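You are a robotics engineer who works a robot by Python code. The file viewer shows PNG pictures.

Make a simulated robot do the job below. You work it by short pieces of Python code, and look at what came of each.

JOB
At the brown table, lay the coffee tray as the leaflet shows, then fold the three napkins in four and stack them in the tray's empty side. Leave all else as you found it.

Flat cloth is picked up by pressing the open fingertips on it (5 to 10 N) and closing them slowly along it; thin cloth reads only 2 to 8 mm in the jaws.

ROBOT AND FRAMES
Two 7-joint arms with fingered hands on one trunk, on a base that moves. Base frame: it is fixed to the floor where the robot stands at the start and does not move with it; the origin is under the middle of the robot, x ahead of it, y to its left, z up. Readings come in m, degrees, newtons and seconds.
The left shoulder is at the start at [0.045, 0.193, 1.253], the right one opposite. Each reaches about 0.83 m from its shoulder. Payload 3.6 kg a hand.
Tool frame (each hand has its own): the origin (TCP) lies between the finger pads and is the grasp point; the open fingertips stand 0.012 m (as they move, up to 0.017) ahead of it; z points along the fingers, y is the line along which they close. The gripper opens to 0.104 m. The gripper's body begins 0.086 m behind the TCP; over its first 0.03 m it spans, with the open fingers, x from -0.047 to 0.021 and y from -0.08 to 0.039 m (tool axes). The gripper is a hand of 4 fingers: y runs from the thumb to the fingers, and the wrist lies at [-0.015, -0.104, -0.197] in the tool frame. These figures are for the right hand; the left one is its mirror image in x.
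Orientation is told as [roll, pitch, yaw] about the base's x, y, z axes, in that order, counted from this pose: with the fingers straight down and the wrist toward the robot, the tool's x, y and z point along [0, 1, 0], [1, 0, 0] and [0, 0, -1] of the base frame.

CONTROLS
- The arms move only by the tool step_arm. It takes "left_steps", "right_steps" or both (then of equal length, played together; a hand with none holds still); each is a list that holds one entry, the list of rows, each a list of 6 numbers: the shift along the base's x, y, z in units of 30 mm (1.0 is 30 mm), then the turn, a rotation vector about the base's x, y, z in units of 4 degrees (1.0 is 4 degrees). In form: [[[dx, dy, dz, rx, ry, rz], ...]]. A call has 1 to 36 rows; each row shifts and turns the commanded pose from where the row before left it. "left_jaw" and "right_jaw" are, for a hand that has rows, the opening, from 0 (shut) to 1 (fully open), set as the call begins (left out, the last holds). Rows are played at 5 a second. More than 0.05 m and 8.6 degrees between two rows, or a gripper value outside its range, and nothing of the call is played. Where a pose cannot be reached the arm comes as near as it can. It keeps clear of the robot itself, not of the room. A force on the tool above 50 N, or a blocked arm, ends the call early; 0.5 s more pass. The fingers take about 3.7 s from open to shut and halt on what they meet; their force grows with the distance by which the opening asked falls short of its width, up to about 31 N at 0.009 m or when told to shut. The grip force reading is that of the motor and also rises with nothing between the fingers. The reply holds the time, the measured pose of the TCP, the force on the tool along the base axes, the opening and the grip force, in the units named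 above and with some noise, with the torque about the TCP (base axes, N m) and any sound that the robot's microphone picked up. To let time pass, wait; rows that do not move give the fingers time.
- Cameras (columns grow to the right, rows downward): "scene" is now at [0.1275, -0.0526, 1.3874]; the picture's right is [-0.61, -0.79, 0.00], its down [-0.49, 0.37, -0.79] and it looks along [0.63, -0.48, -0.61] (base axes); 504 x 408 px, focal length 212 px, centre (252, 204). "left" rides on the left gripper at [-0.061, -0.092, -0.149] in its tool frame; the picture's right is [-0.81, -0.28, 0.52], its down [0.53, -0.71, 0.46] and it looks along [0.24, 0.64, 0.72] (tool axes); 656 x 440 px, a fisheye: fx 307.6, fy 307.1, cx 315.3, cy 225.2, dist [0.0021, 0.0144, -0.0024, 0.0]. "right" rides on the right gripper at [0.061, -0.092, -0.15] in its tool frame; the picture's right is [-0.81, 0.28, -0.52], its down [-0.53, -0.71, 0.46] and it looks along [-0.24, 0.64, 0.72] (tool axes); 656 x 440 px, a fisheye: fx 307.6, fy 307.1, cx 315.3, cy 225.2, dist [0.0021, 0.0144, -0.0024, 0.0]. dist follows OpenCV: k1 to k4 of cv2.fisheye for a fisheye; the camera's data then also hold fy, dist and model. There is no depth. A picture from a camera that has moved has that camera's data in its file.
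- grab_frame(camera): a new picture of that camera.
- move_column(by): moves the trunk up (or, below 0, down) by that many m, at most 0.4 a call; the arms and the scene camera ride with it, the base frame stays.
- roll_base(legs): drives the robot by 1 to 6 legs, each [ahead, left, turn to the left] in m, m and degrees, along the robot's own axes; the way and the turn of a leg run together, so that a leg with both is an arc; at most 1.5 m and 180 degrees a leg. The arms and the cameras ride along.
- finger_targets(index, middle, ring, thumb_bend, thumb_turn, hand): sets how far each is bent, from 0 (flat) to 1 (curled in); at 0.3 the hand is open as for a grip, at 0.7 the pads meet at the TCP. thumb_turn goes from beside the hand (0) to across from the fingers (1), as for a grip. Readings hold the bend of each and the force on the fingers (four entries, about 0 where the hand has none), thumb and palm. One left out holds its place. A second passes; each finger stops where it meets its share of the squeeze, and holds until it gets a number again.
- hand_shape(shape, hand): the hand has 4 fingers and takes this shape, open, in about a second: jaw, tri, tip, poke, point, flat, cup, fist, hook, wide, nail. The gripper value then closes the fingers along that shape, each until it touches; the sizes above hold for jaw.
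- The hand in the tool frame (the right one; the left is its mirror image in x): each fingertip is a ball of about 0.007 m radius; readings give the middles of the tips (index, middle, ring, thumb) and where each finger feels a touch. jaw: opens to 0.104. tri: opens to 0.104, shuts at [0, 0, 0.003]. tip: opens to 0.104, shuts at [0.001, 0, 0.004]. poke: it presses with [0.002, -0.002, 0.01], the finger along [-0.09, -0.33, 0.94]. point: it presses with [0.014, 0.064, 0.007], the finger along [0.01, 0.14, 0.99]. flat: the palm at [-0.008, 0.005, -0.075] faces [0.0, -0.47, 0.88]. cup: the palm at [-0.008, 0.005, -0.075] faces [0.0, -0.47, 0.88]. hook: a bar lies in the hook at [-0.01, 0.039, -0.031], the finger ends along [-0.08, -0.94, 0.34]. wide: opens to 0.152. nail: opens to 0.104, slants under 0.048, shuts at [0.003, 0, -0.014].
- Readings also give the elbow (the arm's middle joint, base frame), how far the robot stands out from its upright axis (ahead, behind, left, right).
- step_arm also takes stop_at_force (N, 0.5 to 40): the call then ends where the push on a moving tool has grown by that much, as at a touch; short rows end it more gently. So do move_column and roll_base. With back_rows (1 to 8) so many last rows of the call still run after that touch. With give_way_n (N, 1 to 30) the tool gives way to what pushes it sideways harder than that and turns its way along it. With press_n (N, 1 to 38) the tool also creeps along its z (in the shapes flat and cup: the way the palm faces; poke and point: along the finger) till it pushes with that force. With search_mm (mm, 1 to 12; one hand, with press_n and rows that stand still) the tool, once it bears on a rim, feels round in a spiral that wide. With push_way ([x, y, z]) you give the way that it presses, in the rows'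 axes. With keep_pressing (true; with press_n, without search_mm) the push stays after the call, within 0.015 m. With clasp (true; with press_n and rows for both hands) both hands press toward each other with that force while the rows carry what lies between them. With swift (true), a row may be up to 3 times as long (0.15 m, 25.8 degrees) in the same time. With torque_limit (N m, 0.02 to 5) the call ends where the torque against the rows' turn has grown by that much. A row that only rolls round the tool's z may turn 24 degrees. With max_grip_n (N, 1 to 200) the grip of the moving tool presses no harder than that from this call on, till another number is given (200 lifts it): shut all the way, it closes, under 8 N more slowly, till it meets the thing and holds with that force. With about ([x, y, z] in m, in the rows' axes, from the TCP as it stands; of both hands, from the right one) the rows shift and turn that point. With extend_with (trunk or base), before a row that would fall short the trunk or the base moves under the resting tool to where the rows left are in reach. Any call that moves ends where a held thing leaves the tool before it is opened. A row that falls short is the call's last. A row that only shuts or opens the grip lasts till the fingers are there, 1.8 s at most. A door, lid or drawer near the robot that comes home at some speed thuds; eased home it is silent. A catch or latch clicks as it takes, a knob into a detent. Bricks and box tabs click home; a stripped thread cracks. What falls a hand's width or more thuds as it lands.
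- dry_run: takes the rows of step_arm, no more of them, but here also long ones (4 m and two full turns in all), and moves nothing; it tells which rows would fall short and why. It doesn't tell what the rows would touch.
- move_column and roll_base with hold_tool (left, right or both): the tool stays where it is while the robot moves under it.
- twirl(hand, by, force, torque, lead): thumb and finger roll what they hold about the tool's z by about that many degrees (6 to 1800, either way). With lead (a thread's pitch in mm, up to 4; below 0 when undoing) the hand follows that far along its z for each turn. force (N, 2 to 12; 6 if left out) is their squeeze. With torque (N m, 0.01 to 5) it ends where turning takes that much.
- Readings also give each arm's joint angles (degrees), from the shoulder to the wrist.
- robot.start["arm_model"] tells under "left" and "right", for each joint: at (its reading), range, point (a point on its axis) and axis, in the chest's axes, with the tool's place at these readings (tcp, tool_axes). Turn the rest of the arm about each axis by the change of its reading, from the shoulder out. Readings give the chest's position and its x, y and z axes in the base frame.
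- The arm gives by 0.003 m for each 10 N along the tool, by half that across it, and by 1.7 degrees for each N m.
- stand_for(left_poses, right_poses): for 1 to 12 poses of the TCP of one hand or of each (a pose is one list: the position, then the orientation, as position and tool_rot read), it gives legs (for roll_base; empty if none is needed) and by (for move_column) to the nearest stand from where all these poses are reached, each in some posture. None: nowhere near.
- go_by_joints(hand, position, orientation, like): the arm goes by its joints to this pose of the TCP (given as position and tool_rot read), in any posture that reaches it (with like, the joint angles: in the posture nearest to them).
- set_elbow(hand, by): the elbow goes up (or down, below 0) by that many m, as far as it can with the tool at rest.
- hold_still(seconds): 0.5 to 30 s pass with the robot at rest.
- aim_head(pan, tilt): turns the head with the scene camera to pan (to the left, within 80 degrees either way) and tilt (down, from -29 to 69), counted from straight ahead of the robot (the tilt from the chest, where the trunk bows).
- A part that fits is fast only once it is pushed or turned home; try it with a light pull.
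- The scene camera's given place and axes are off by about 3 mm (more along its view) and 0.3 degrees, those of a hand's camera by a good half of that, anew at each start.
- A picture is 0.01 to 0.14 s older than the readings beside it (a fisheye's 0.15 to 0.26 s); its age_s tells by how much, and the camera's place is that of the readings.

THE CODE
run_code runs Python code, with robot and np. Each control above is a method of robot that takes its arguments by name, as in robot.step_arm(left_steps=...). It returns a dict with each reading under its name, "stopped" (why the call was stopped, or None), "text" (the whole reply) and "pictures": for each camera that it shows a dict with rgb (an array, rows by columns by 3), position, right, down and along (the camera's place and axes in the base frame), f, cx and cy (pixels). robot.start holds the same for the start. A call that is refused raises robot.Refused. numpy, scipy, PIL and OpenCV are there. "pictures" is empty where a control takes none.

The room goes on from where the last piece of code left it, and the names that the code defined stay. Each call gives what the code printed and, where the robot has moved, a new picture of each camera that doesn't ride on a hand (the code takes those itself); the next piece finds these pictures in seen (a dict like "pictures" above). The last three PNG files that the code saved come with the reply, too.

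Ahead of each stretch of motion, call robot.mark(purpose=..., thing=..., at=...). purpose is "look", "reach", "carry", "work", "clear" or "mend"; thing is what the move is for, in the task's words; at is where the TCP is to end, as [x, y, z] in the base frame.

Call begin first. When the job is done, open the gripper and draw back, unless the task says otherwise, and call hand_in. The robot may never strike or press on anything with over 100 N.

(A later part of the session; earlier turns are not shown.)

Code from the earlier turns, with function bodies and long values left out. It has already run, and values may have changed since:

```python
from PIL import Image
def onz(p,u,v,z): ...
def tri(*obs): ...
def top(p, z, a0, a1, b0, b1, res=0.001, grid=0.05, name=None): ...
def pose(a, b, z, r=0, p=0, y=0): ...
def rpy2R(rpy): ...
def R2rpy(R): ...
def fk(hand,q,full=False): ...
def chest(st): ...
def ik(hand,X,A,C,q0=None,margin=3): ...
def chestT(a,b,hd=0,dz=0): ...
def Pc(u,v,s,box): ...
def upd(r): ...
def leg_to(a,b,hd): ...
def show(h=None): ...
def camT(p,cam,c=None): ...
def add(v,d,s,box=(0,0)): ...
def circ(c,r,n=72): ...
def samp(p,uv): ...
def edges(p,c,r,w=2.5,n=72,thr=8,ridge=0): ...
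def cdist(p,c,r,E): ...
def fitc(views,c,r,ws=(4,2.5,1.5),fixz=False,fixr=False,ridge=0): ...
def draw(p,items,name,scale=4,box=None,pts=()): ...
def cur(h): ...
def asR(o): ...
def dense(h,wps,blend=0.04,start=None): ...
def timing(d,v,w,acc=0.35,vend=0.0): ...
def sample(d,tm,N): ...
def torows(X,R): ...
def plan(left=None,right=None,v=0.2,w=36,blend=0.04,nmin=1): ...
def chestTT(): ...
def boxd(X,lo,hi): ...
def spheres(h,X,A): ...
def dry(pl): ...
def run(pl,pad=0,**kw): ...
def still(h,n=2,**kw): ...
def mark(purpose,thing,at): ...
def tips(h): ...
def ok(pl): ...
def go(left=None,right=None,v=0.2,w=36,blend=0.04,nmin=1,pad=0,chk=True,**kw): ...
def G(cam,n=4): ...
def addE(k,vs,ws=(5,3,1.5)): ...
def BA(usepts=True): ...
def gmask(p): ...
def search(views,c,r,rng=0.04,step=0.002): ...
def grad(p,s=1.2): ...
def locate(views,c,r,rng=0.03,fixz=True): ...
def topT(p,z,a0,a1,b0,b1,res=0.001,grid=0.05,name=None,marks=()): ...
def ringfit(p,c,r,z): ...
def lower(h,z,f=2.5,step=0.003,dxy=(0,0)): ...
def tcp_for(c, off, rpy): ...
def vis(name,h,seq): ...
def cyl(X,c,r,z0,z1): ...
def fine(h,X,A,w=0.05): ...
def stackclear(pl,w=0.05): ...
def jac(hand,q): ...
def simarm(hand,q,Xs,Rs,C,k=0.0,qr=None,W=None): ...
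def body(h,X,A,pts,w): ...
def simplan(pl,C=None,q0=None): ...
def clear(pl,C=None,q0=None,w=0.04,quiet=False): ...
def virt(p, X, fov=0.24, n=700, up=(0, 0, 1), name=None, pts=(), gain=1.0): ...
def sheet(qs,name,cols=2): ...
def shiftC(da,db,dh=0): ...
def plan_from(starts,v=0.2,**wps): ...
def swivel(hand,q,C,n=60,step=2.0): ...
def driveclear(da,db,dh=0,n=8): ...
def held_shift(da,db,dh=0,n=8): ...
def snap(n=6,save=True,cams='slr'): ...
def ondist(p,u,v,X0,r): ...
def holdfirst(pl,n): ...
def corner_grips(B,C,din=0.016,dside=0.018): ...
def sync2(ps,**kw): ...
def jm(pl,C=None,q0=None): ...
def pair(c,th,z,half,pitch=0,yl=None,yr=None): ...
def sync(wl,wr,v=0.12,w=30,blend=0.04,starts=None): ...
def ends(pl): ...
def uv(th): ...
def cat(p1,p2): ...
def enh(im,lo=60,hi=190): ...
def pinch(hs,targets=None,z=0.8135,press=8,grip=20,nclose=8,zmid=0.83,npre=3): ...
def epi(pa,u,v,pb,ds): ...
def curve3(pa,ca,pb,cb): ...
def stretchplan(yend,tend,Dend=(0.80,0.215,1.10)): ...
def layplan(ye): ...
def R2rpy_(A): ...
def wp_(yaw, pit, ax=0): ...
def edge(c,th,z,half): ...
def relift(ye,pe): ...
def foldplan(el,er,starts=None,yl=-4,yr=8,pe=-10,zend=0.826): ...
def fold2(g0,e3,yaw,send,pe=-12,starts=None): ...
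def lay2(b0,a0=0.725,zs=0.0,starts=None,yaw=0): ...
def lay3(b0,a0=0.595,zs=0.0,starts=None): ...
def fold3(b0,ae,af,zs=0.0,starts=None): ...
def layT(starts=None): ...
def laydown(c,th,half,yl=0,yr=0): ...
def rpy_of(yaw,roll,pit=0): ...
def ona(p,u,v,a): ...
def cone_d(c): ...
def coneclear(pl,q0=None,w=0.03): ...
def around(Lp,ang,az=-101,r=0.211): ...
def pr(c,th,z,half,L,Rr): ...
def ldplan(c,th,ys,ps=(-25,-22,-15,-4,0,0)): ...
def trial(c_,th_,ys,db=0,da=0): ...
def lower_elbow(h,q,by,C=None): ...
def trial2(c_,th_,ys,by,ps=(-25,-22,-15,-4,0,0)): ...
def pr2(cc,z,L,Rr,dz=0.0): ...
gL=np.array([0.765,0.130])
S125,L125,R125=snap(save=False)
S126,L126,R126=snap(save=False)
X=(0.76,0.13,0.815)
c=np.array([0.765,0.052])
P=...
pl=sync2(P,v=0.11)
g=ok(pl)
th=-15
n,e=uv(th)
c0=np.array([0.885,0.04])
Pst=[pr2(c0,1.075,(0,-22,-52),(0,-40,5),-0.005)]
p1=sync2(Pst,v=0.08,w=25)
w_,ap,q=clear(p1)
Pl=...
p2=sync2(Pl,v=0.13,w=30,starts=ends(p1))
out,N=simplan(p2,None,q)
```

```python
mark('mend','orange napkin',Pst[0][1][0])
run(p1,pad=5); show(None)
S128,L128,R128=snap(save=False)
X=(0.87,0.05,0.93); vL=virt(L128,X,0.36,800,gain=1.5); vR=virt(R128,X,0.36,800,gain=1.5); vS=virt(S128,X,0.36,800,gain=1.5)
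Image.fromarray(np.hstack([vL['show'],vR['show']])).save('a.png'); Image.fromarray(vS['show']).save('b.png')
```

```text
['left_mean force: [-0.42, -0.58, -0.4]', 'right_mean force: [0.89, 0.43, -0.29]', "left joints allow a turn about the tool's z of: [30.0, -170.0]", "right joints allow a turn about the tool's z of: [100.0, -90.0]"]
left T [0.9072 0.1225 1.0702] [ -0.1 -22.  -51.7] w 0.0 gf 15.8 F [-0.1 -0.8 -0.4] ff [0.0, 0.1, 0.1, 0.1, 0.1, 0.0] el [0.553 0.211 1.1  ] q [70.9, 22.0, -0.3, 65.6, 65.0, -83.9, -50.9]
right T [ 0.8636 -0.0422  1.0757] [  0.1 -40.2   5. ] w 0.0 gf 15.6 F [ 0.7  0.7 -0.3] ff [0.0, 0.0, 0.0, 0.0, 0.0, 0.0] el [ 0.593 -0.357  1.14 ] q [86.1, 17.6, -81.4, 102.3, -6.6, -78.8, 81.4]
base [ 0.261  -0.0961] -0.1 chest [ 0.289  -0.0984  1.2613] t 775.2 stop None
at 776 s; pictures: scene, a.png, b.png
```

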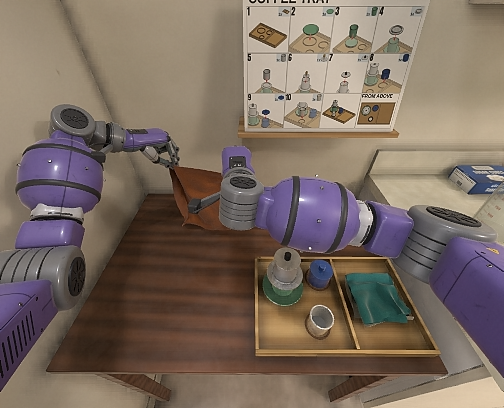

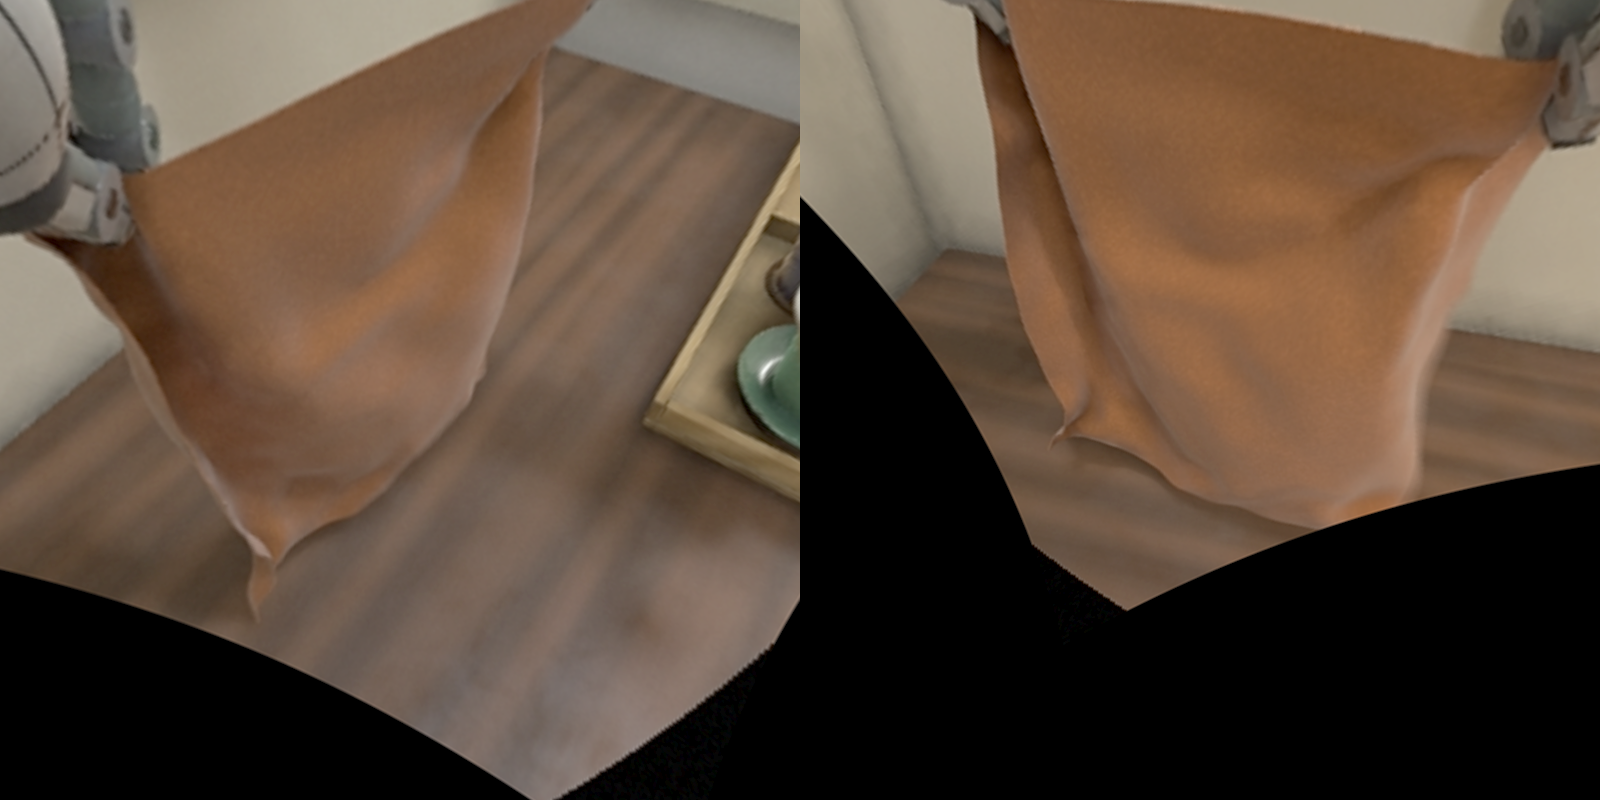

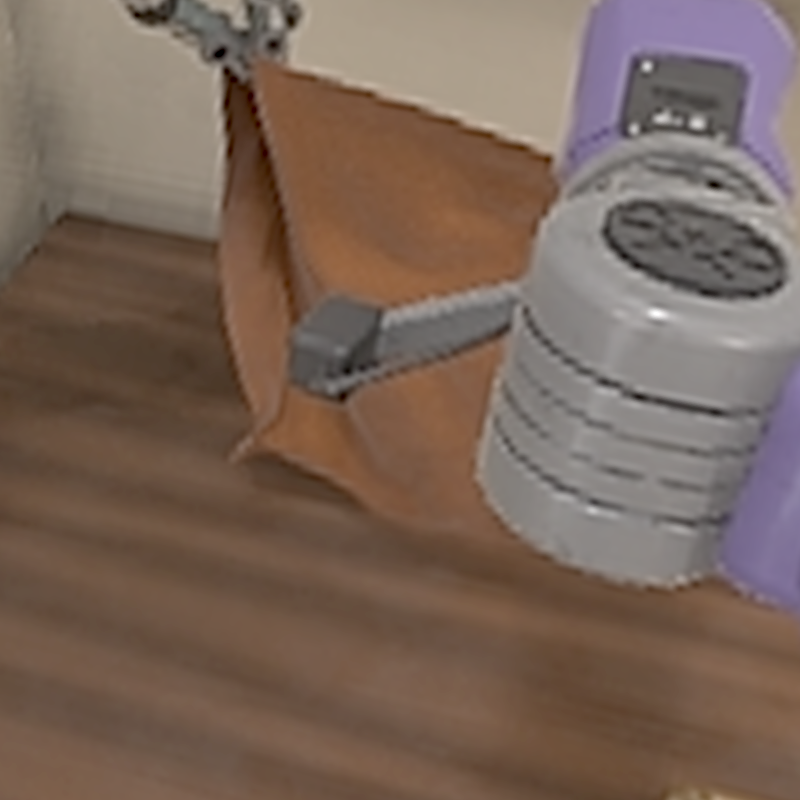

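```python
print('Btip',tri((vL,260,625),(vR,251,449),(vS,228,464)))
print('kink',tri((vL,270,558),(vR,286,405)))
curve3(vR,[(280,435),(330,453),(370,480),(430,503),(500,525)],vL,[(275,570),(300,540),(355,513),(400,470),(440,435),(470,400),(485,370)])
curve3(vR,[(260,392),(232,340),(210,270),(197,180),(182,90)],vL,[(268,555),(225,495),(185,440),(150,385),(120,325),(85,280),(40,238)])
```

```text
Btip (array([0.8868, 0.1483, 0.8412]), [0.0018, 0.001, 0.0013])
kink (array([0.8946, 0.1255, 0.8746]), [0.0039, 0.0039])
(280, 435) [275. 570.] [0.8912 0.1274 0.8567] [0.0007, 0.0007]
(330, 453) [308. 536.] [0.8955 0.0998 0.8421] [0.0, 0.0]
(370, 480) [360. 508.] [0.8819 0.0709 0.8434] [0.0, 0.0]
(430, 503) [402. 468.] [0.8793 0.0348 0.8375] [0.0, 0.0]
(500, 525) [452. 421.] [ 0.8708 -0.0056  0.8443] [0.0001, 0.0001]
(260, 392) [264. 550.] [0.8867 0.1311 0.8964] [0.0001, 0.0001]
(232, 340) [247. 525.] [0.8823 0.1364 0.936 ] [0.0001, 0.0001]
(210, 270) [214. 480.] [0.8847 0.1395 0.9741] [0.0, 0.0]
(197, 180) [163. 406.] [0.8934 0.1401 1.0115] [0.0001, 0.0001]
(182, 90) [119. 324.] [0.8973 0.1392 1.0444] [0.0, 0.0]
at 776 s; pictures: none, as the robot has not moved
```

```python
Pl=[pr2(c0-n*0.012-e*0.002,1.04,(0,-20,-52),(0,-37,5),-0.008),pr2(c0-n*0.055-e*0.012,1.012,(0,-18,-52),(0,-34,7),-0.008),pr2(c0-n*0.12-e*0.018,0.992,(0,-15,-48),(0,-30,10),-0.008),pr2(c0-n*0.165-e*0.016,0.962,(0,-11,-43),(0,-24,12),-0.005)]
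p2=sync2(Pl,v=0.12,w=30); w_,ap,q=clear(p2); print(w_,ap)
mark('mend','orange napkin',Pl[-1][1][0])
run(p2); show(None)
S129,L129,R129=snap(save=False)
X=(0.80,0.06,0.85); vL=virt(L129,X,0.36,800,gain=1.5); vR=virt(R129,X,0.36,800,gain=1.5); vS=virt(S129,X,0.36,800,gain=1.5)
Image.fromarray(np.hstack([vL['show'],vR['show']])).save('a.png'); Image.fromarray(vS['show']).save('b.png')
```

```text
left 11 rows; near: {} jmargin 30 (j6 row 8) end el [0.4  0.24 0.99] q [ 32.  28.   9. 108.  60. -85. -35.]
right 11 rows; near: {} jmargin 23 (j6 row 11) end el [ 0.56 -0.35  1.08] q [ 74.  17. -90. 120.  -5. -92.  83.]
0.048 0.09633478633169983
["left joints allow a turn about the tool's z of: [170.0, -100.0]", "right joints allow a turn about the tool's z of: [70.0, -100.0]"]
left T [0.7439 0.1489 0.9568] [  0.1 -11.1 -43.4] w 0.0 gf 15.9 F [ 0.1 -1.3 -0.2] ff [0.0, 0.0, 0.1, 0.1, 0.1, 0.1] el [0.397 0.242 0.994] q [31.9, 27.4, 9.4, 107.9, 59.8, -85.0, -35.2]
right T [ 0.6995 -0.0152  0.9624] [ -0.2 -23.9  12.2] w 0.0 gf 16.3 F [ 0.6  0.7 -0.2] ff [0.0, 0.0, 0.0, 0.1, 0.1, 0.0] el [ 0.56  -0.353  1.08 ] q [74.0, 17.0, -89.9, 119.8, -5.1, -92.3, 82.7]
base [ 0.2611 -0.0961] -0.1 chest [ 0.289  -0.0985  1.2616] t 779.1 stop None
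at 780 s; pictures: scene, a.png, b.png
```

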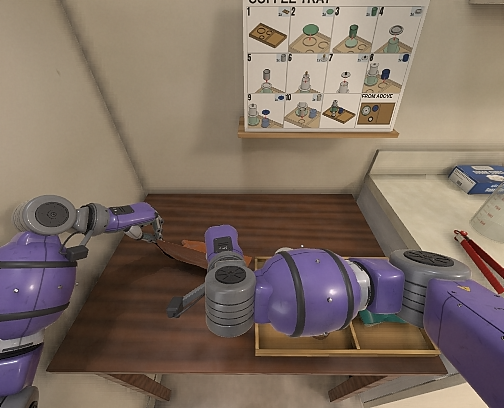

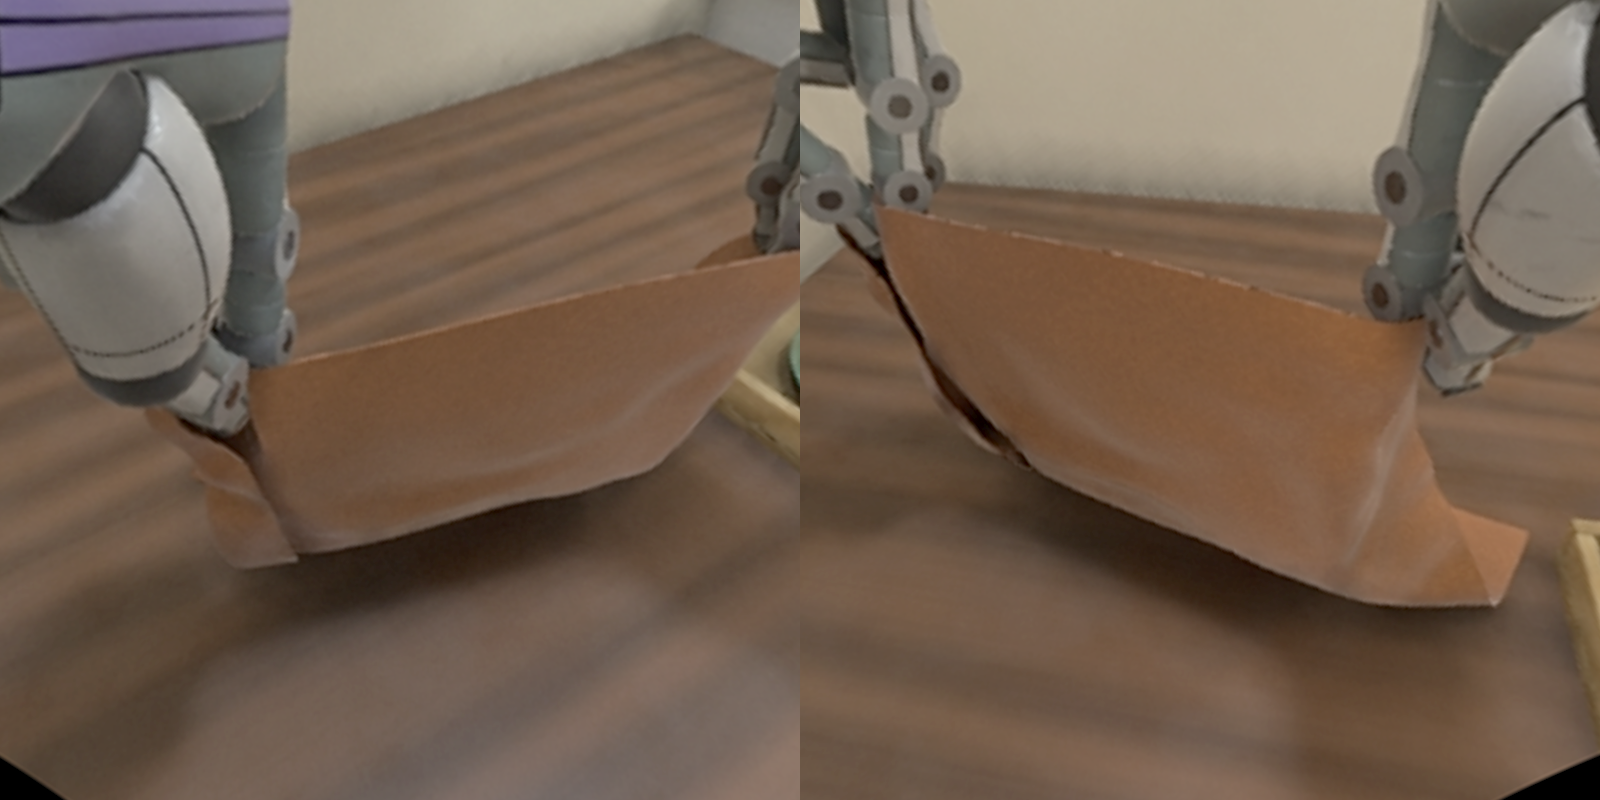

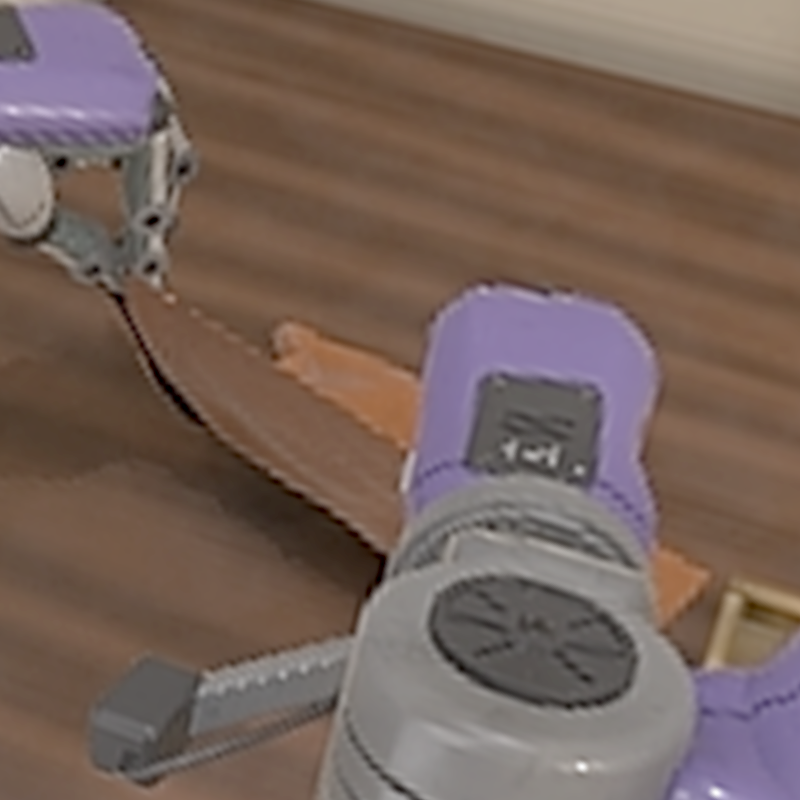

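```python
wl=[((0.735,0.175,0.985),(-5,-8,-30)),((0.715,0.2,0.99),(-20,-4,0)),((0.72,0.17,0.975),(-40,0,35)),((0.735,0.14,0.96),(-55,0,60))]
wr=[((0.725,-0.01,1.0),(0,-30,10)),((0.78,0.01,1.07),(0,-38,6)),((0.825,0.03,1.13),(0,-44,2)),((0.85,0.04,1.165),(0,-48,0))]
pl=sync(wl,wr,v=0.1,w=30); w_,ap,q=clear(pl); g=ok(pl); print(w_,ap,g)
if g and w_>0.02 and ap>0.02:
    mark('mend','orange napkin',wr[-1][0])
    still('left',3,left_jaw=0.28)
    run(pl); upd(robot.hold_still(seconds=5)); show(None)
    S130,L130,R130=snap(cams='l')
    X=(0.85,0.05,0.97); vL=virt(L130,X,0.42,800,gain=1.5); vR=virt(R130,X,0.42,800,gain=1.5); vS=virt(S130,X,0.42,800,gain=1.5)
    Image.fromarray(np.hstack([vL['show'],vS['show']])).save('a.png'); Image.fromarray(vR['show']).save('b.png')
```

```text
left 21 rows; near: {'lwall': (0.034, 8, 'hand')} jmargin 1 (j2 row 21) end el [ 0.31 -0.01  0.96] q [ 14. -22.  23. 131.   4. -57.  43.]
right 21 rows; near: {} jmargin 20 (j6 row 7) end el [ 0.61 -0.26  1.17] q [ 93.  -0. -80.  93. -11. -92.  79.]
arms apart 0.028 (16, 'hand', 'hand')
0.034 0.027926444643315406 True
['left_mean force: [0.12, -0.41, 0.19]', 'right_mean force: [0.48, -0.17, -0.14]', "left joints allow a turn about the tool's z of: [170.0, -100.0]"] None
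["left joints allow a turn about the tool's z of: [320.0, -10.0]", "right joints allow a turn about the tool's z of: [60.0, -180.0]"]
left T [0.7342 0.1404 0.96  ] [-55.    0.1  60.1] w 0.0281 gf 0.0 F [ 0.3  0.4 -0.3] ff [0.1, 0.0, 0.1, 0.0, 0.1, 0.0] el [0.271 0.115 0.944] q [6.9, 3.2, 7.0, 131.4, -4.2, -57.6, 76.4]
right T [0.8494 0.0397 1.1642] [  0.1 -47.9   0.1] w 0.0 gf 15.5 F [ 0.4 -0.2 -0.4] ff [0.0, 0.0, 0.0, 0.1, 0.0, 0.0] el [ 0.61  -0.261  1.173] q [93.0, -0.1, -79.9, 93.6, -10.7, -91.8, 79.5]
base [ 0.261  -0.0961] -0.1 chest [ 0.2892 -0.0985  1.2608] t 791.1 stop None
at 791 s; pictures: scene, l.png, a.png, b.png
```

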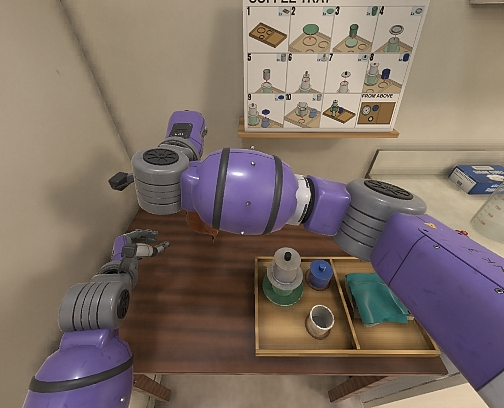

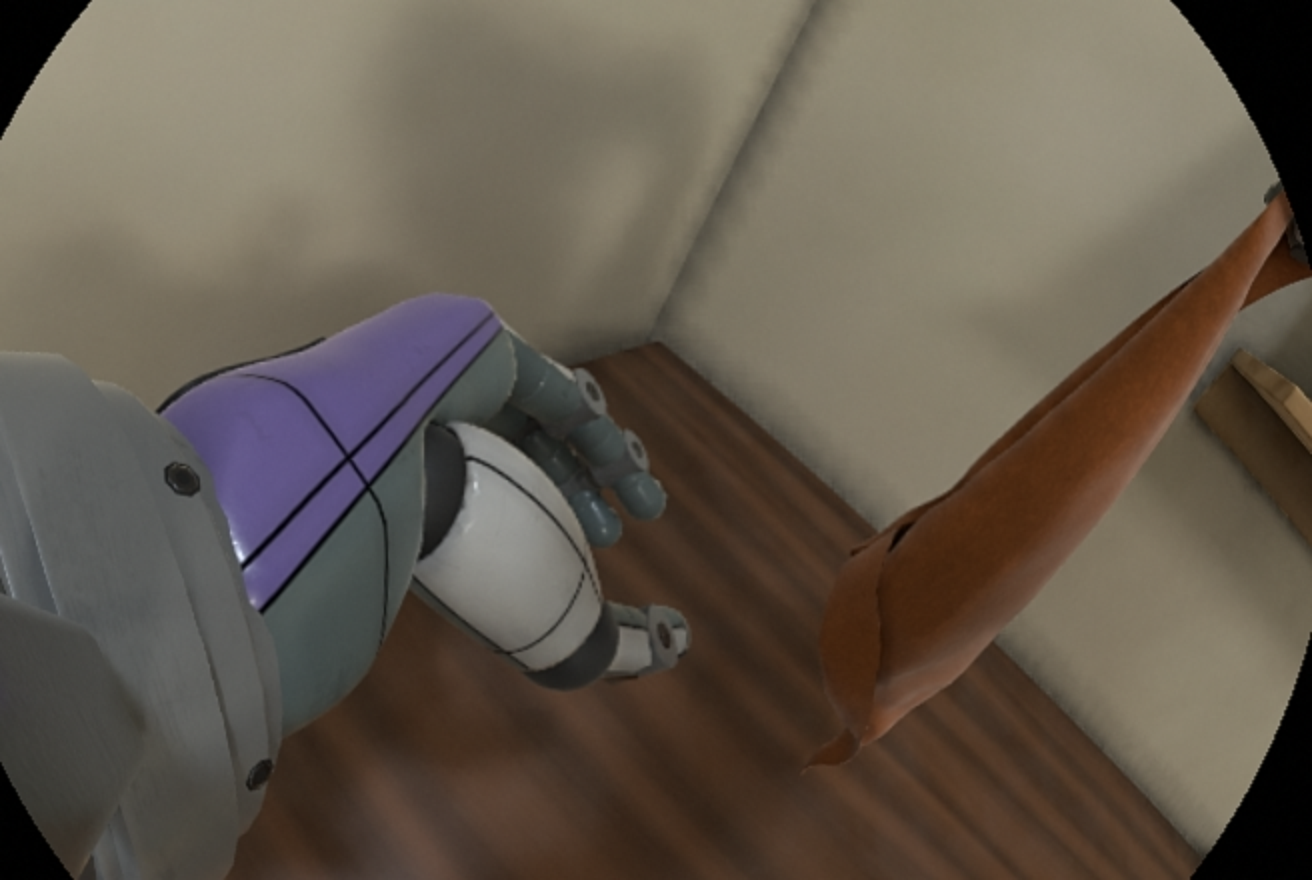

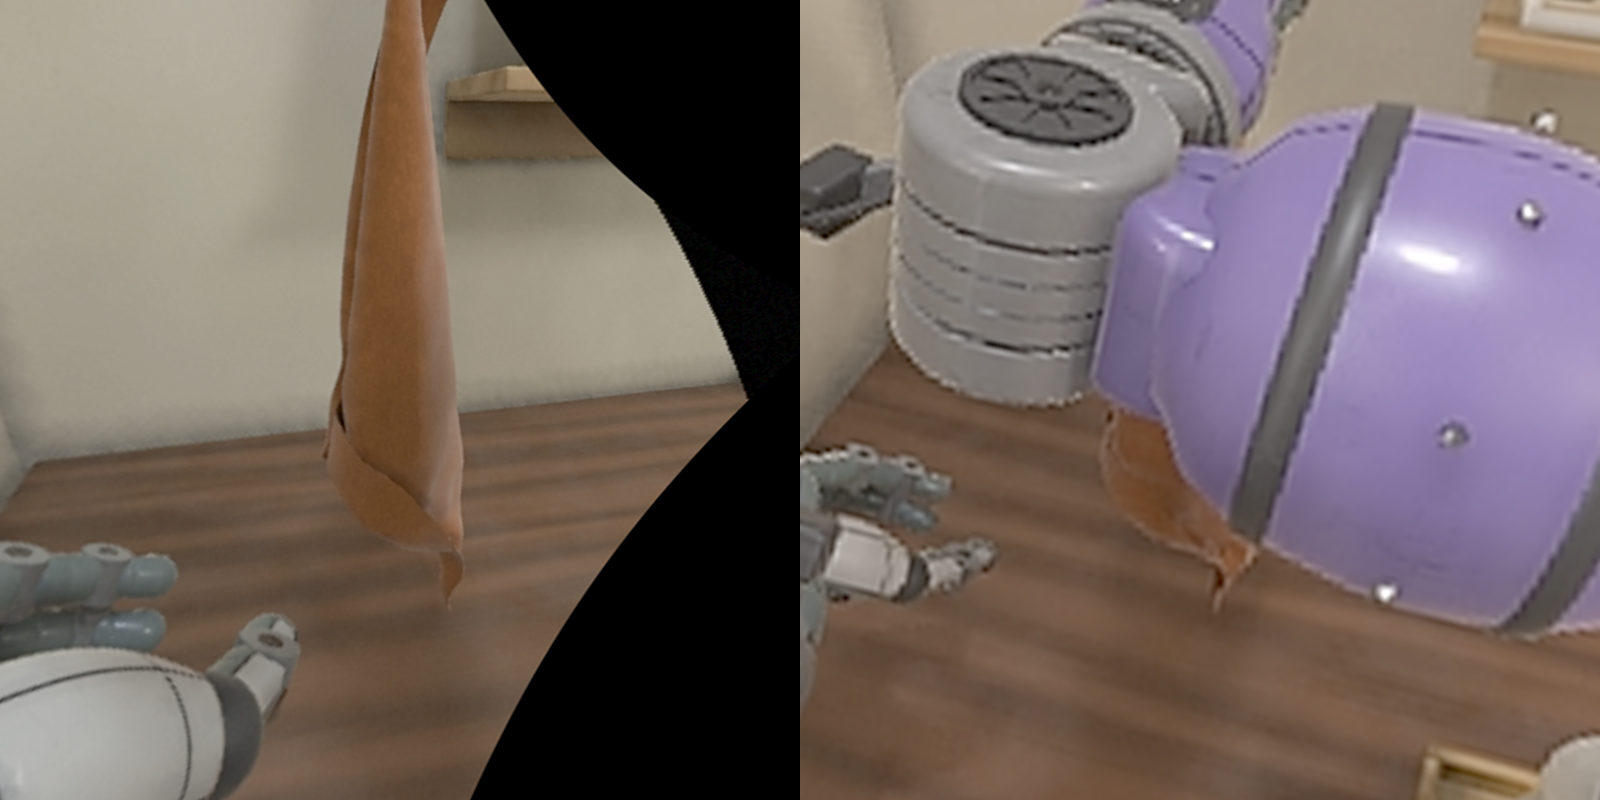

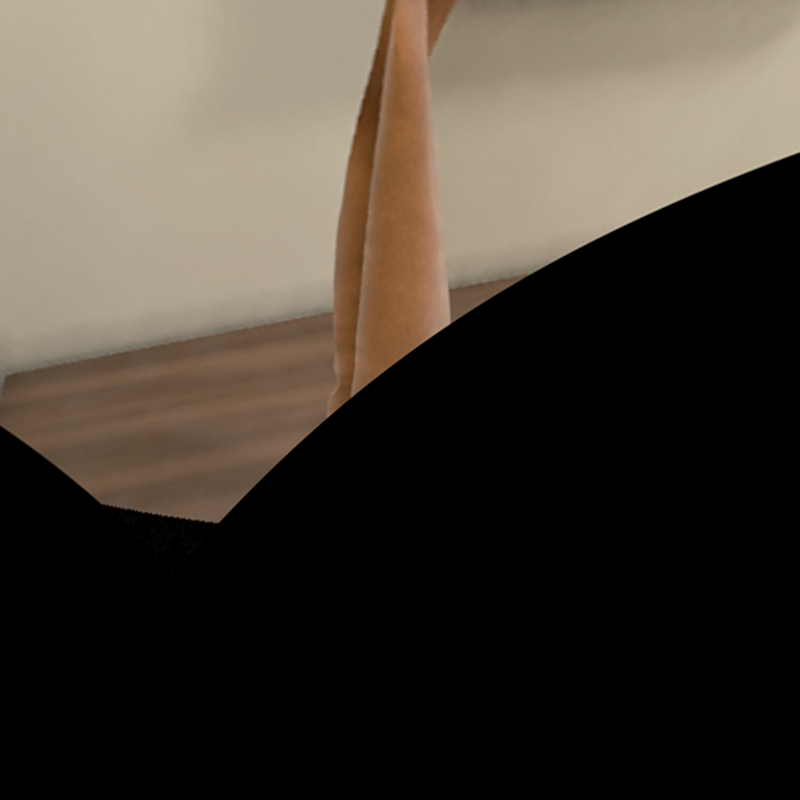

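```python
S130,L130,R130=snap(n=10,save=False)
X=(0.85,0.06,0.885); vL=virt(L130,X,0.18,900,gain=1.8); vS=virt(S130,X,0.18,900,gain=1.6)
Image.fromarray(np.hstack([vL['show'],vS['show']])).save('a.png'); print(np.round(L130['position'],3))
```

```text
[0.614 0.102 1.098]
at 791 s; pictures: a.png
```

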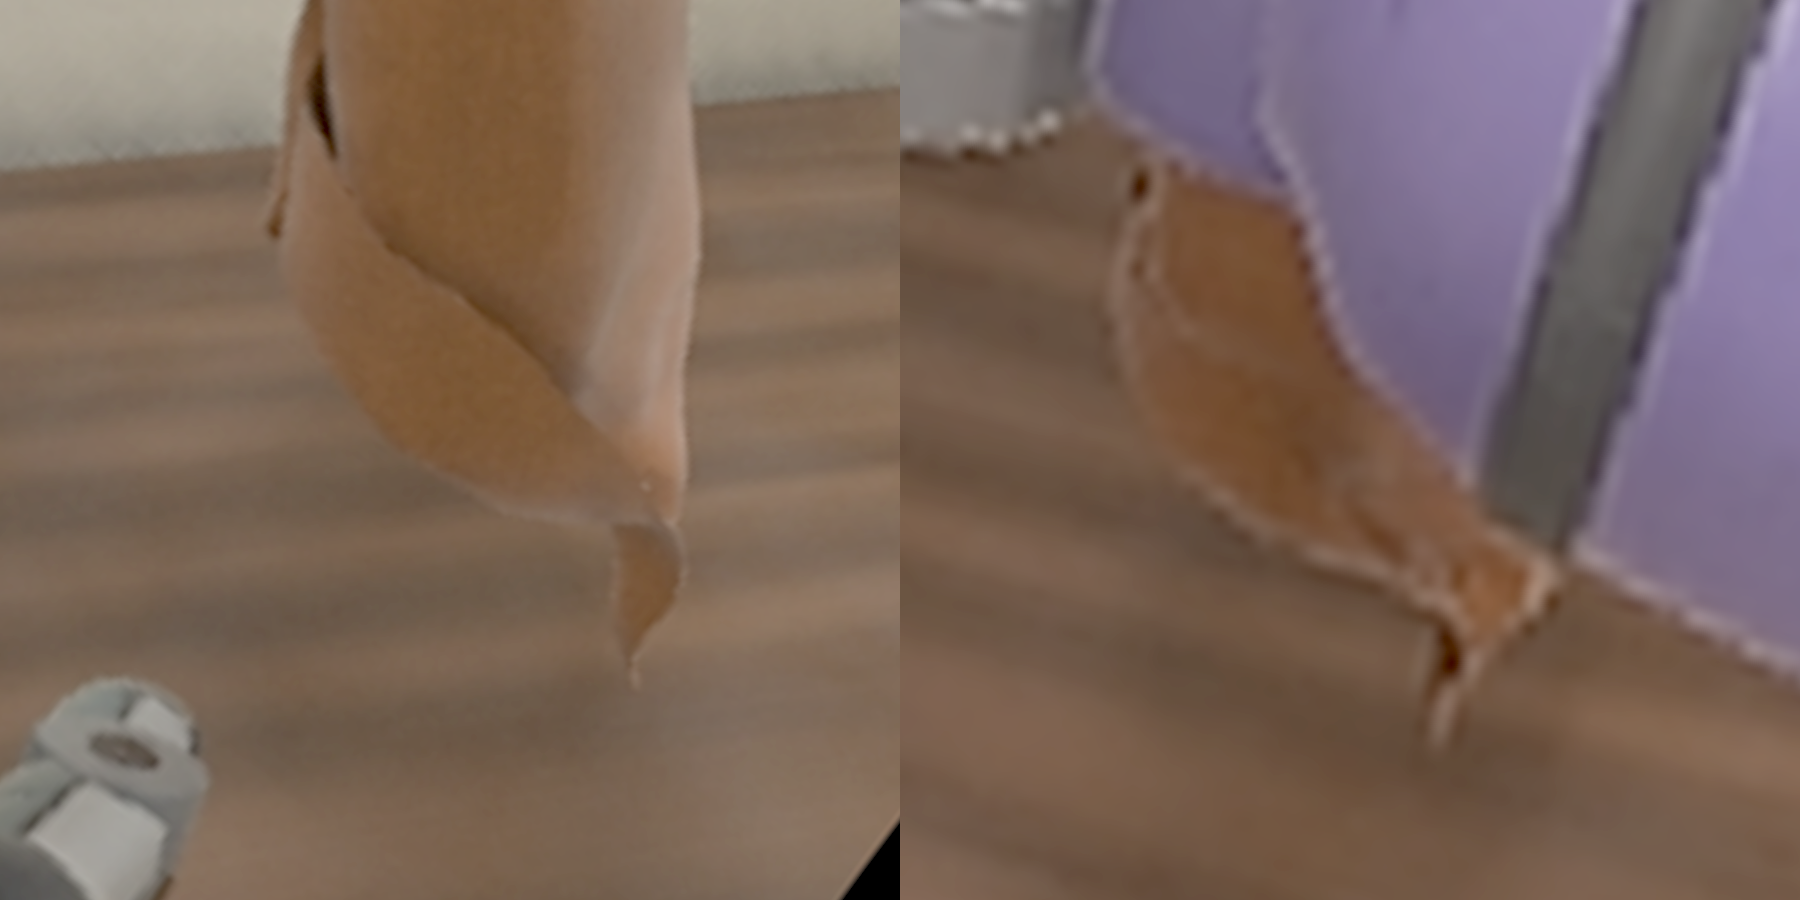

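```python
print('B',tri((vL,636,688),(vS,540,752)),'kink',tri((vL,680,530),(vS,655,575)))
wl=[((0.66,0.19,0.94),(-35,-8,40)),((0.59,0.245,0.915),(-12,-18,15)),((0.58,0.255,0.90),(0,-22,5))]
wr=[((0.83,0.05,1.166),(0,-48,14)),((0.77,0.085,1.167),(0,-48,36)),((0.71,0.115,1.165),(0,-48,55))]
pl=sync(wl,wr,v=0.09,w=25); w_,ap,q=clear(pl); g=ok(pl); print(w_,ap,g)
for end in [(0.88,0.01,0.86),(0.87,0.03,0.85)]:
    p2=sync(None,[((0.715,0.112,1.12),(0,-44,50)),((0.76,0.085,1.05),(0,-36,40)),((0.82,0.05,0.95),(0,-22,25)),(end,(0,-10,12))],v=0.1,starts=ends(pl)); print(clear(p2,q0=q)[:2])
```

```text
B (array([0.8139, 0.0281, 0.846 ]), [0.0009, 0.0009]) kink (array([0.8415, 0.0142, 0.868 ]), [0.0037, 0.0037])
left 18 rows; near: {'lwall': (0.017, 14, 'fore')} jmargin 6 (j4 row 9) end el [0.13 0.3  1.1 ] q [-36.  38.  24. 135.  11. -30.  37.]
right 18 rows; near: {} jmargin 23 (j2 row 0) end el [ 0.61 -0.36  1.18] q [ 95.  18. -83. 117.   5. -44.  72.]
arms apart 0.05 (0, 'hand', 'hand')
0.017 0.0497560975294887 True
right 20 rows; near: {} jmargin 23 (j2 row 20) end el [ 0.59 -0.26  1.11] q [ 82.  -0. -89.  57.  22. -51.  69.]
(0.049, np.float64(0.1762487501528787))
right 20 rows; near: {} jmargin 19 (j2 row 20) end el [ 0.58 -0.24  1.11] q [ 81.  -4. -89.  54.  20. -51.  71.]
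(0.05, np.float64(0.17624886376846624))
at 791 s; pictures: scene
```

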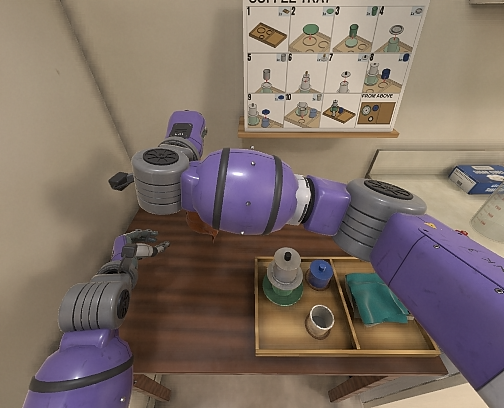

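```python
for park,rp in [((0.64,0.265,0.89),(0,-15,5)),((0.64,0.265,0.88),(0,-10,10))]:
    wl=[((0.70,0.19,0.94),(-35,-5,42)),((0.66,0.245,0.905),(-12,-12,18)),(park,rp)]
    pl=sync(wl,wr,v=0.09,w=25); w_,ap,q=clear(pl); g=ok(pl); print(w_,ap,g)
    if g and w_>0.025 and ap>0.025: break
if g and w_>0.025 and ap>0.025:
    mark('mend','orange napkin',wr[-1][0])
    run(pl); upd(robot.hold_still(seconds=4)); show(None)
    S131,L131,R131=snap(cams='l')
    X=(0.71,0.12,0.95); vL=virt(L131,X,0.36,800,gain=1.5); vR=virt(R131,X,0.42,800,gain=1.5); vS=virt(S131,X,0.36,800,gain=1.5)
    Image.fromarray(np.hstack([vL['show'],vS['show']])).save('a.png'); Image.fromarray(vR['show']).save('b.png')
```

```text
left 17 rows; near: {'lwall': (-0.011, 17, 'fore')} jmargin 12 (j4 row 3) end el [0.21 0.33 1.08] q [-18.  48.  16. 127.  22. -43.  34.]
right 17 rows; near: {} jmargin 23 (j2 row 0) end el [ 0.61 -0.36  1.18] q [ 95.  18. -83. 117.   5. -44.  72.]
arms apart 0.05 (0, 'hand', 'hand')
-0.011 0.0497560975294887 True
left 17 rows; near: {'lwall': (-0.009, 17, 'fore')} jmargin 12 (j4 row 3) end el [0.22 0.33 1.06] q [-13.  48.  13. 127.  20. -52.  37.]
right 17 rows; near: {} jmargin 23 (j2 row 0) end el [ 0.61 -0.36  1.18] q [ 95.  18. -83. 117.   5. -44.  72.]
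arms apart 0.05 (0, 'hand', 'hand')
-0.009 0.0497560975294887 True
at 791 s; pictures: scene
```

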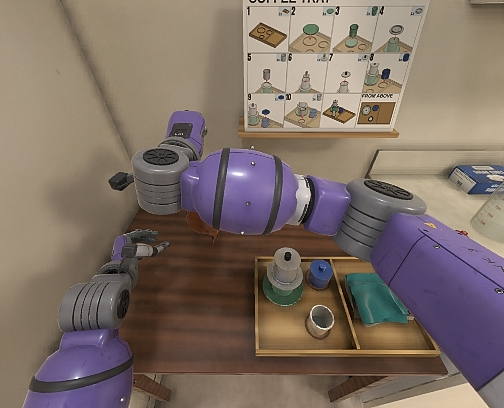

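```python
best=None
for park,rp in [((0.65,0.25,0.93),(-50,0,55)),((0.64,0.24,0.92),(-45,0,50)),((0.62,0.24,0.90),(-40,0,50)),((0.66,0.26,0.92),(-50,0,60))]:
    X0=cur('left')[0]; wl=[(X0+(np.array(park)-X0)*0.6,(-52,0,58)),(park,rp),(park,rp)]
    pl=sync(wl,wr,v=0.09,w=25); print(park,rp); w_,ap,q=clear(pl); print(w_,ap)
```

```text
(0.65, 0.25, 0.93) (-50, 0, 55)
left 15 rows; near: {} jmargin 11 (j4 row 5) end el [0.17 0.22 1.  ] q [-14.  22.  26. 131.  25. -45.  72.]
right 15 rows; near: {} jmargin 23 (j2 row 0) end el [ 0.61 -0.36  1.18] q [ 95.  18. -83. 117.   5. -44.  72.]
arms apart 0.05 (0, 'hand', 'hand')
0.036 0.0497560975294887
(0.64, 0.24, 0.92) (-45, 0, 50)
left 15 rows; near: {} jmargin 11 (j4 row 5) end el [0.17 0.24 1.02] q [-16.  26.  24. 131.  27. -46.  69.]
right 15 rows; near: {} jmargin 23 (j2 row 0) end el [ 0.61 -0.36  1.18] q [ 95.  18. -83. 117.   5. -44.  72.]
arms apart 0.05 (0, 'hand', 'hand')
0.044 0.0497560975294887
(0.62, 0.24, 0.9) (-40, 0, 50)
left 16 rows; near: {} jmargin 11 (j4 row 5) end el [0.16 0.24 1.02] q [-19.  26.  23. 132.  22. -48.  70.]
right 16 rows; near: {} jmargin 23 (j2 row 0) end el [ 0.61 -0.36  1.18] q [ 95.  18. -83. 117.   5. -44.  72.]
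arms apart 0.05 (0, 'hand', 'hand')
0.046 0.0497560975294887
(0.66, 0.26, 0.92) (-50, 0, 60)
left 15 rows; near: {'lwall': (0.029, 12, 'fing')} jmargin 12 (j4 row 3) end el [0.19 0.2  0.99] q [-10.  18.  24. 129.  19. -46.  74.]
right 15 rows; near: {} jmargin 23 (j2 row 0) end el [ 0.61 -0.36  1.18] q [ 95.  18. -83. 117.   5. -44.  72.]
arms apart 0.05 (0, 'hand', 'hand')
0.029 0.0497560975294887
at 791 s; pictures: none, as the robot has not moved
```

```python
park,rp=(0.64,0.24,0.92),(-45,0,50); X0=cur('left')[0]; wl=[(X0+(np.array(park)-X0)*0.6,(-52,0,58)),(park,rp),(park,rp)]
pl=sync(wl,wr,v=0.09,w=25); g=ok(pl); print(g)
if g:
    mark('mend','orange napkin',wr[-1][0])
    run(pl); upd(robot.hold_still(seconds=4)); show(None)
    S131,L131,R131=snap(cams='l')
    X=(0.71,0.12,0.95); vL=virt(L131,X,0.36,800,gain=1.5); vR=virt(R131,X,0.42,800,gain=1.5); vS=virt(S131,X,0.36,800,gain=1.5)
    Image.fromarray(np.hstack([vL['show'],vS['show']])).save('a.png'); Image.fromarray(vR['show']).save('b.png')
```

```text
True
["left joints allow a turn about the tool's z of: [320.0, -110.0]", "right joints allow a turn about the tool's z of: [90.0, -180.0]"]
left T [0.6406 0.2403 0.92  ] [-44.8   0.   49.9] w 0.0281 gf 0.1 F [ 0.1 -0.3  0. ] ff [0.0, 0.0, 0.1, 0.0, 0.0, 0.0] el [0.17  0.264 1.029] q [-18.3, 30.9, 22.7, 131.1, 24.2, -44.4, 75.6]
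right T [0.7107 0.1154 1.1647] [  0.1 -47.9  54.9] w 0.0 gf 16.5 F [ 0.2 -0.2 -0.1] ff [0.1, 0.0, 0.0, 0.0, 0.0, 0.0] el [ 0.606 -0.357  1.181] q [94.3, 17.6, -82.4, 116.5, 5.6, -44.4, 71.8]
base [ 0.261  -0.0961] -0.1 chest [ 0.2892 -0.0985  1.2608] t 798.5 stop None
at 800 s; pictures: scene, l.png, a.png, b.png
```

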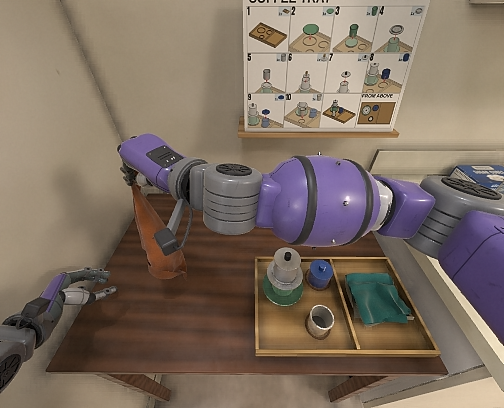

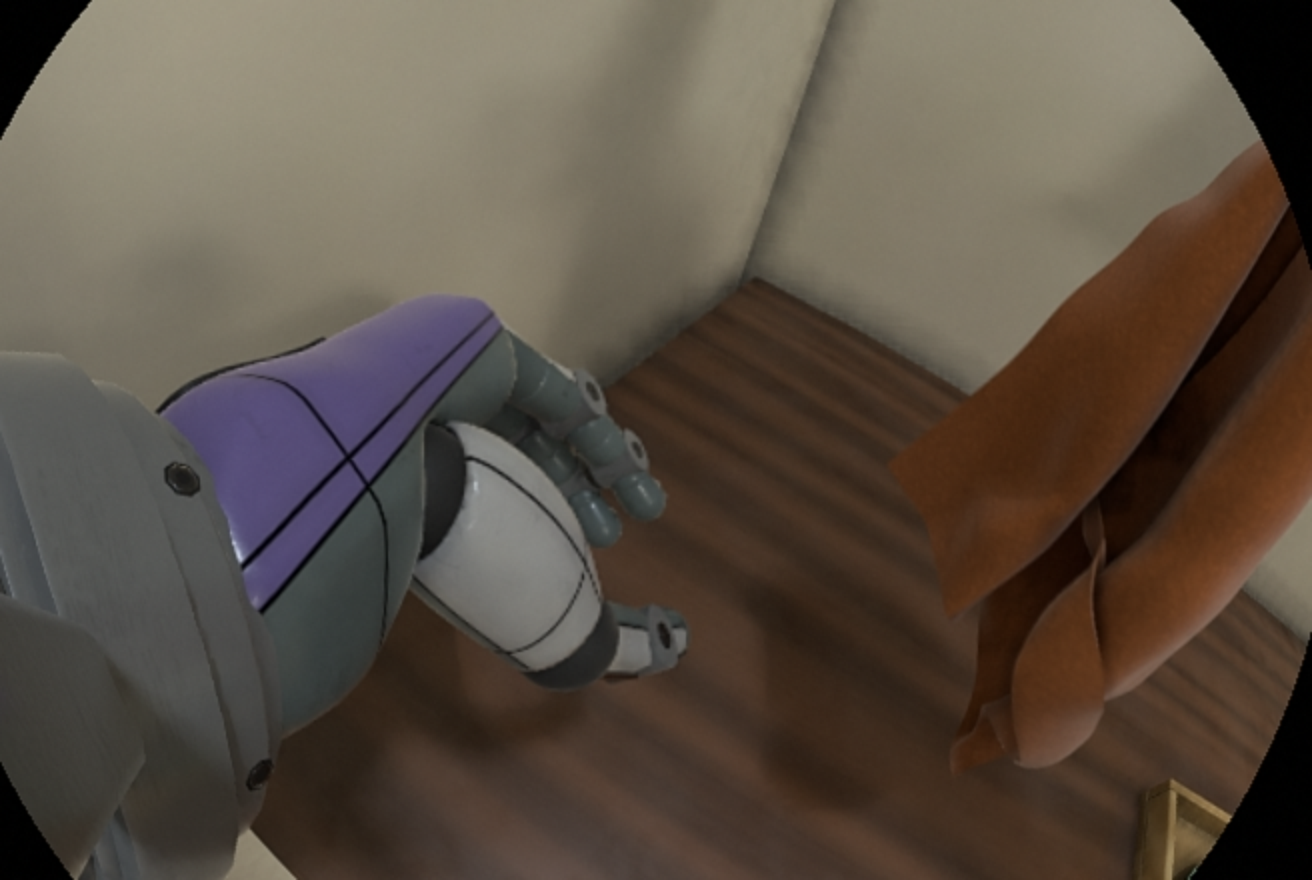

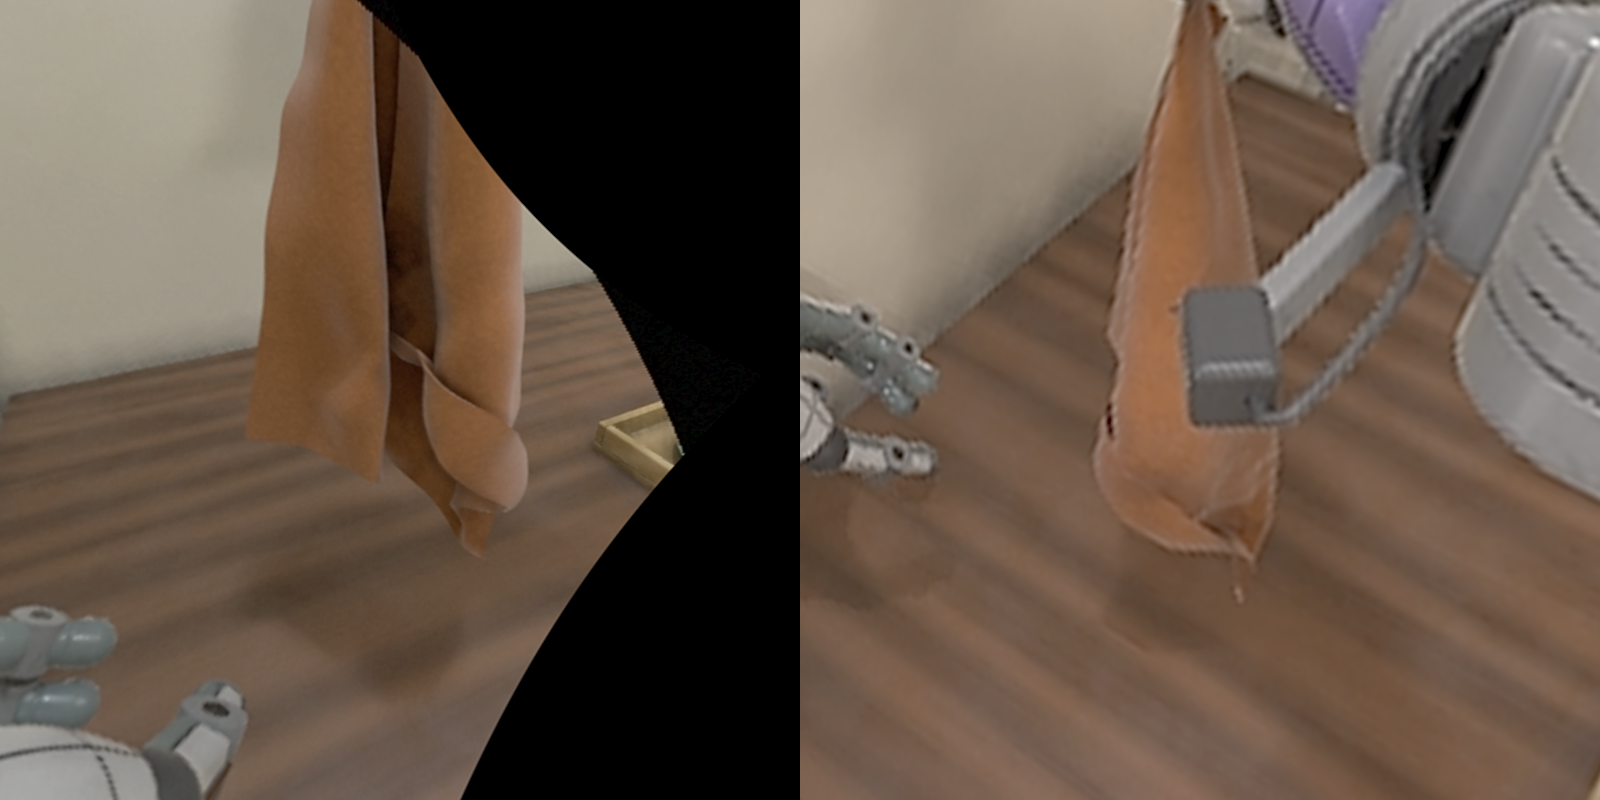

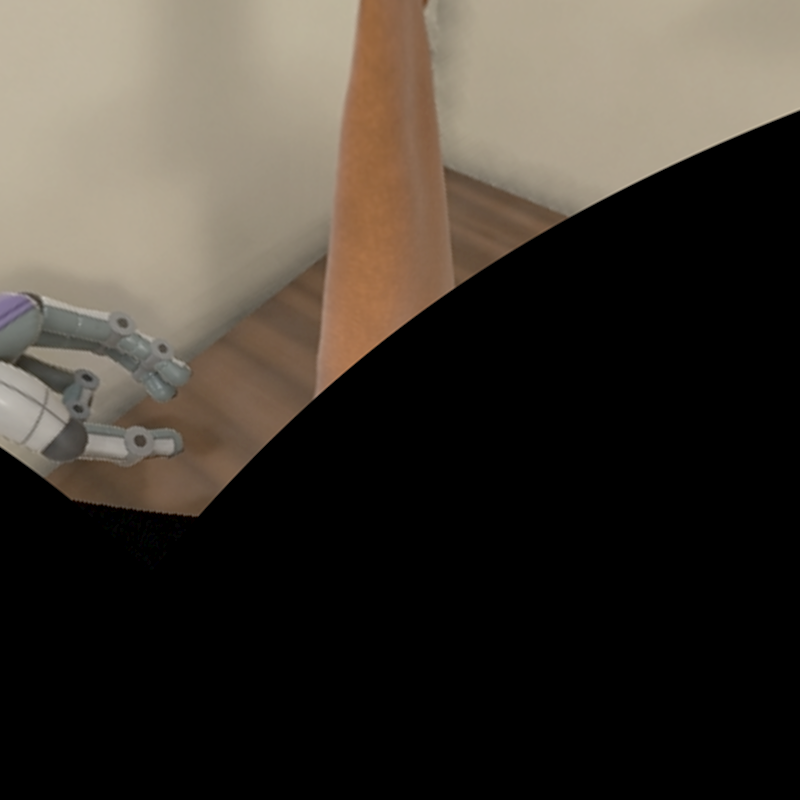

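```python
S131,L131,R131=snap(n=10,save=False)
X=(0.715,0.15,0.93); vL=virt(L131,X,0.18,900,gain=1.8); vS=virt(S131,X,0.18,900,gain=1.6)
Image.fromarray(np.hstack([vL['show'],vS['show']])).save('a.png'); print(np.round(L131['position'],3),np.round(R131['position'],3))
print(onz(vL,450,450,0.93))
```

```text
[0.535 0.207 1.071] [0.562 0.009 1.198]
[0.715 0.15  0.93 ]
at 804 s; pictures: a.png
```

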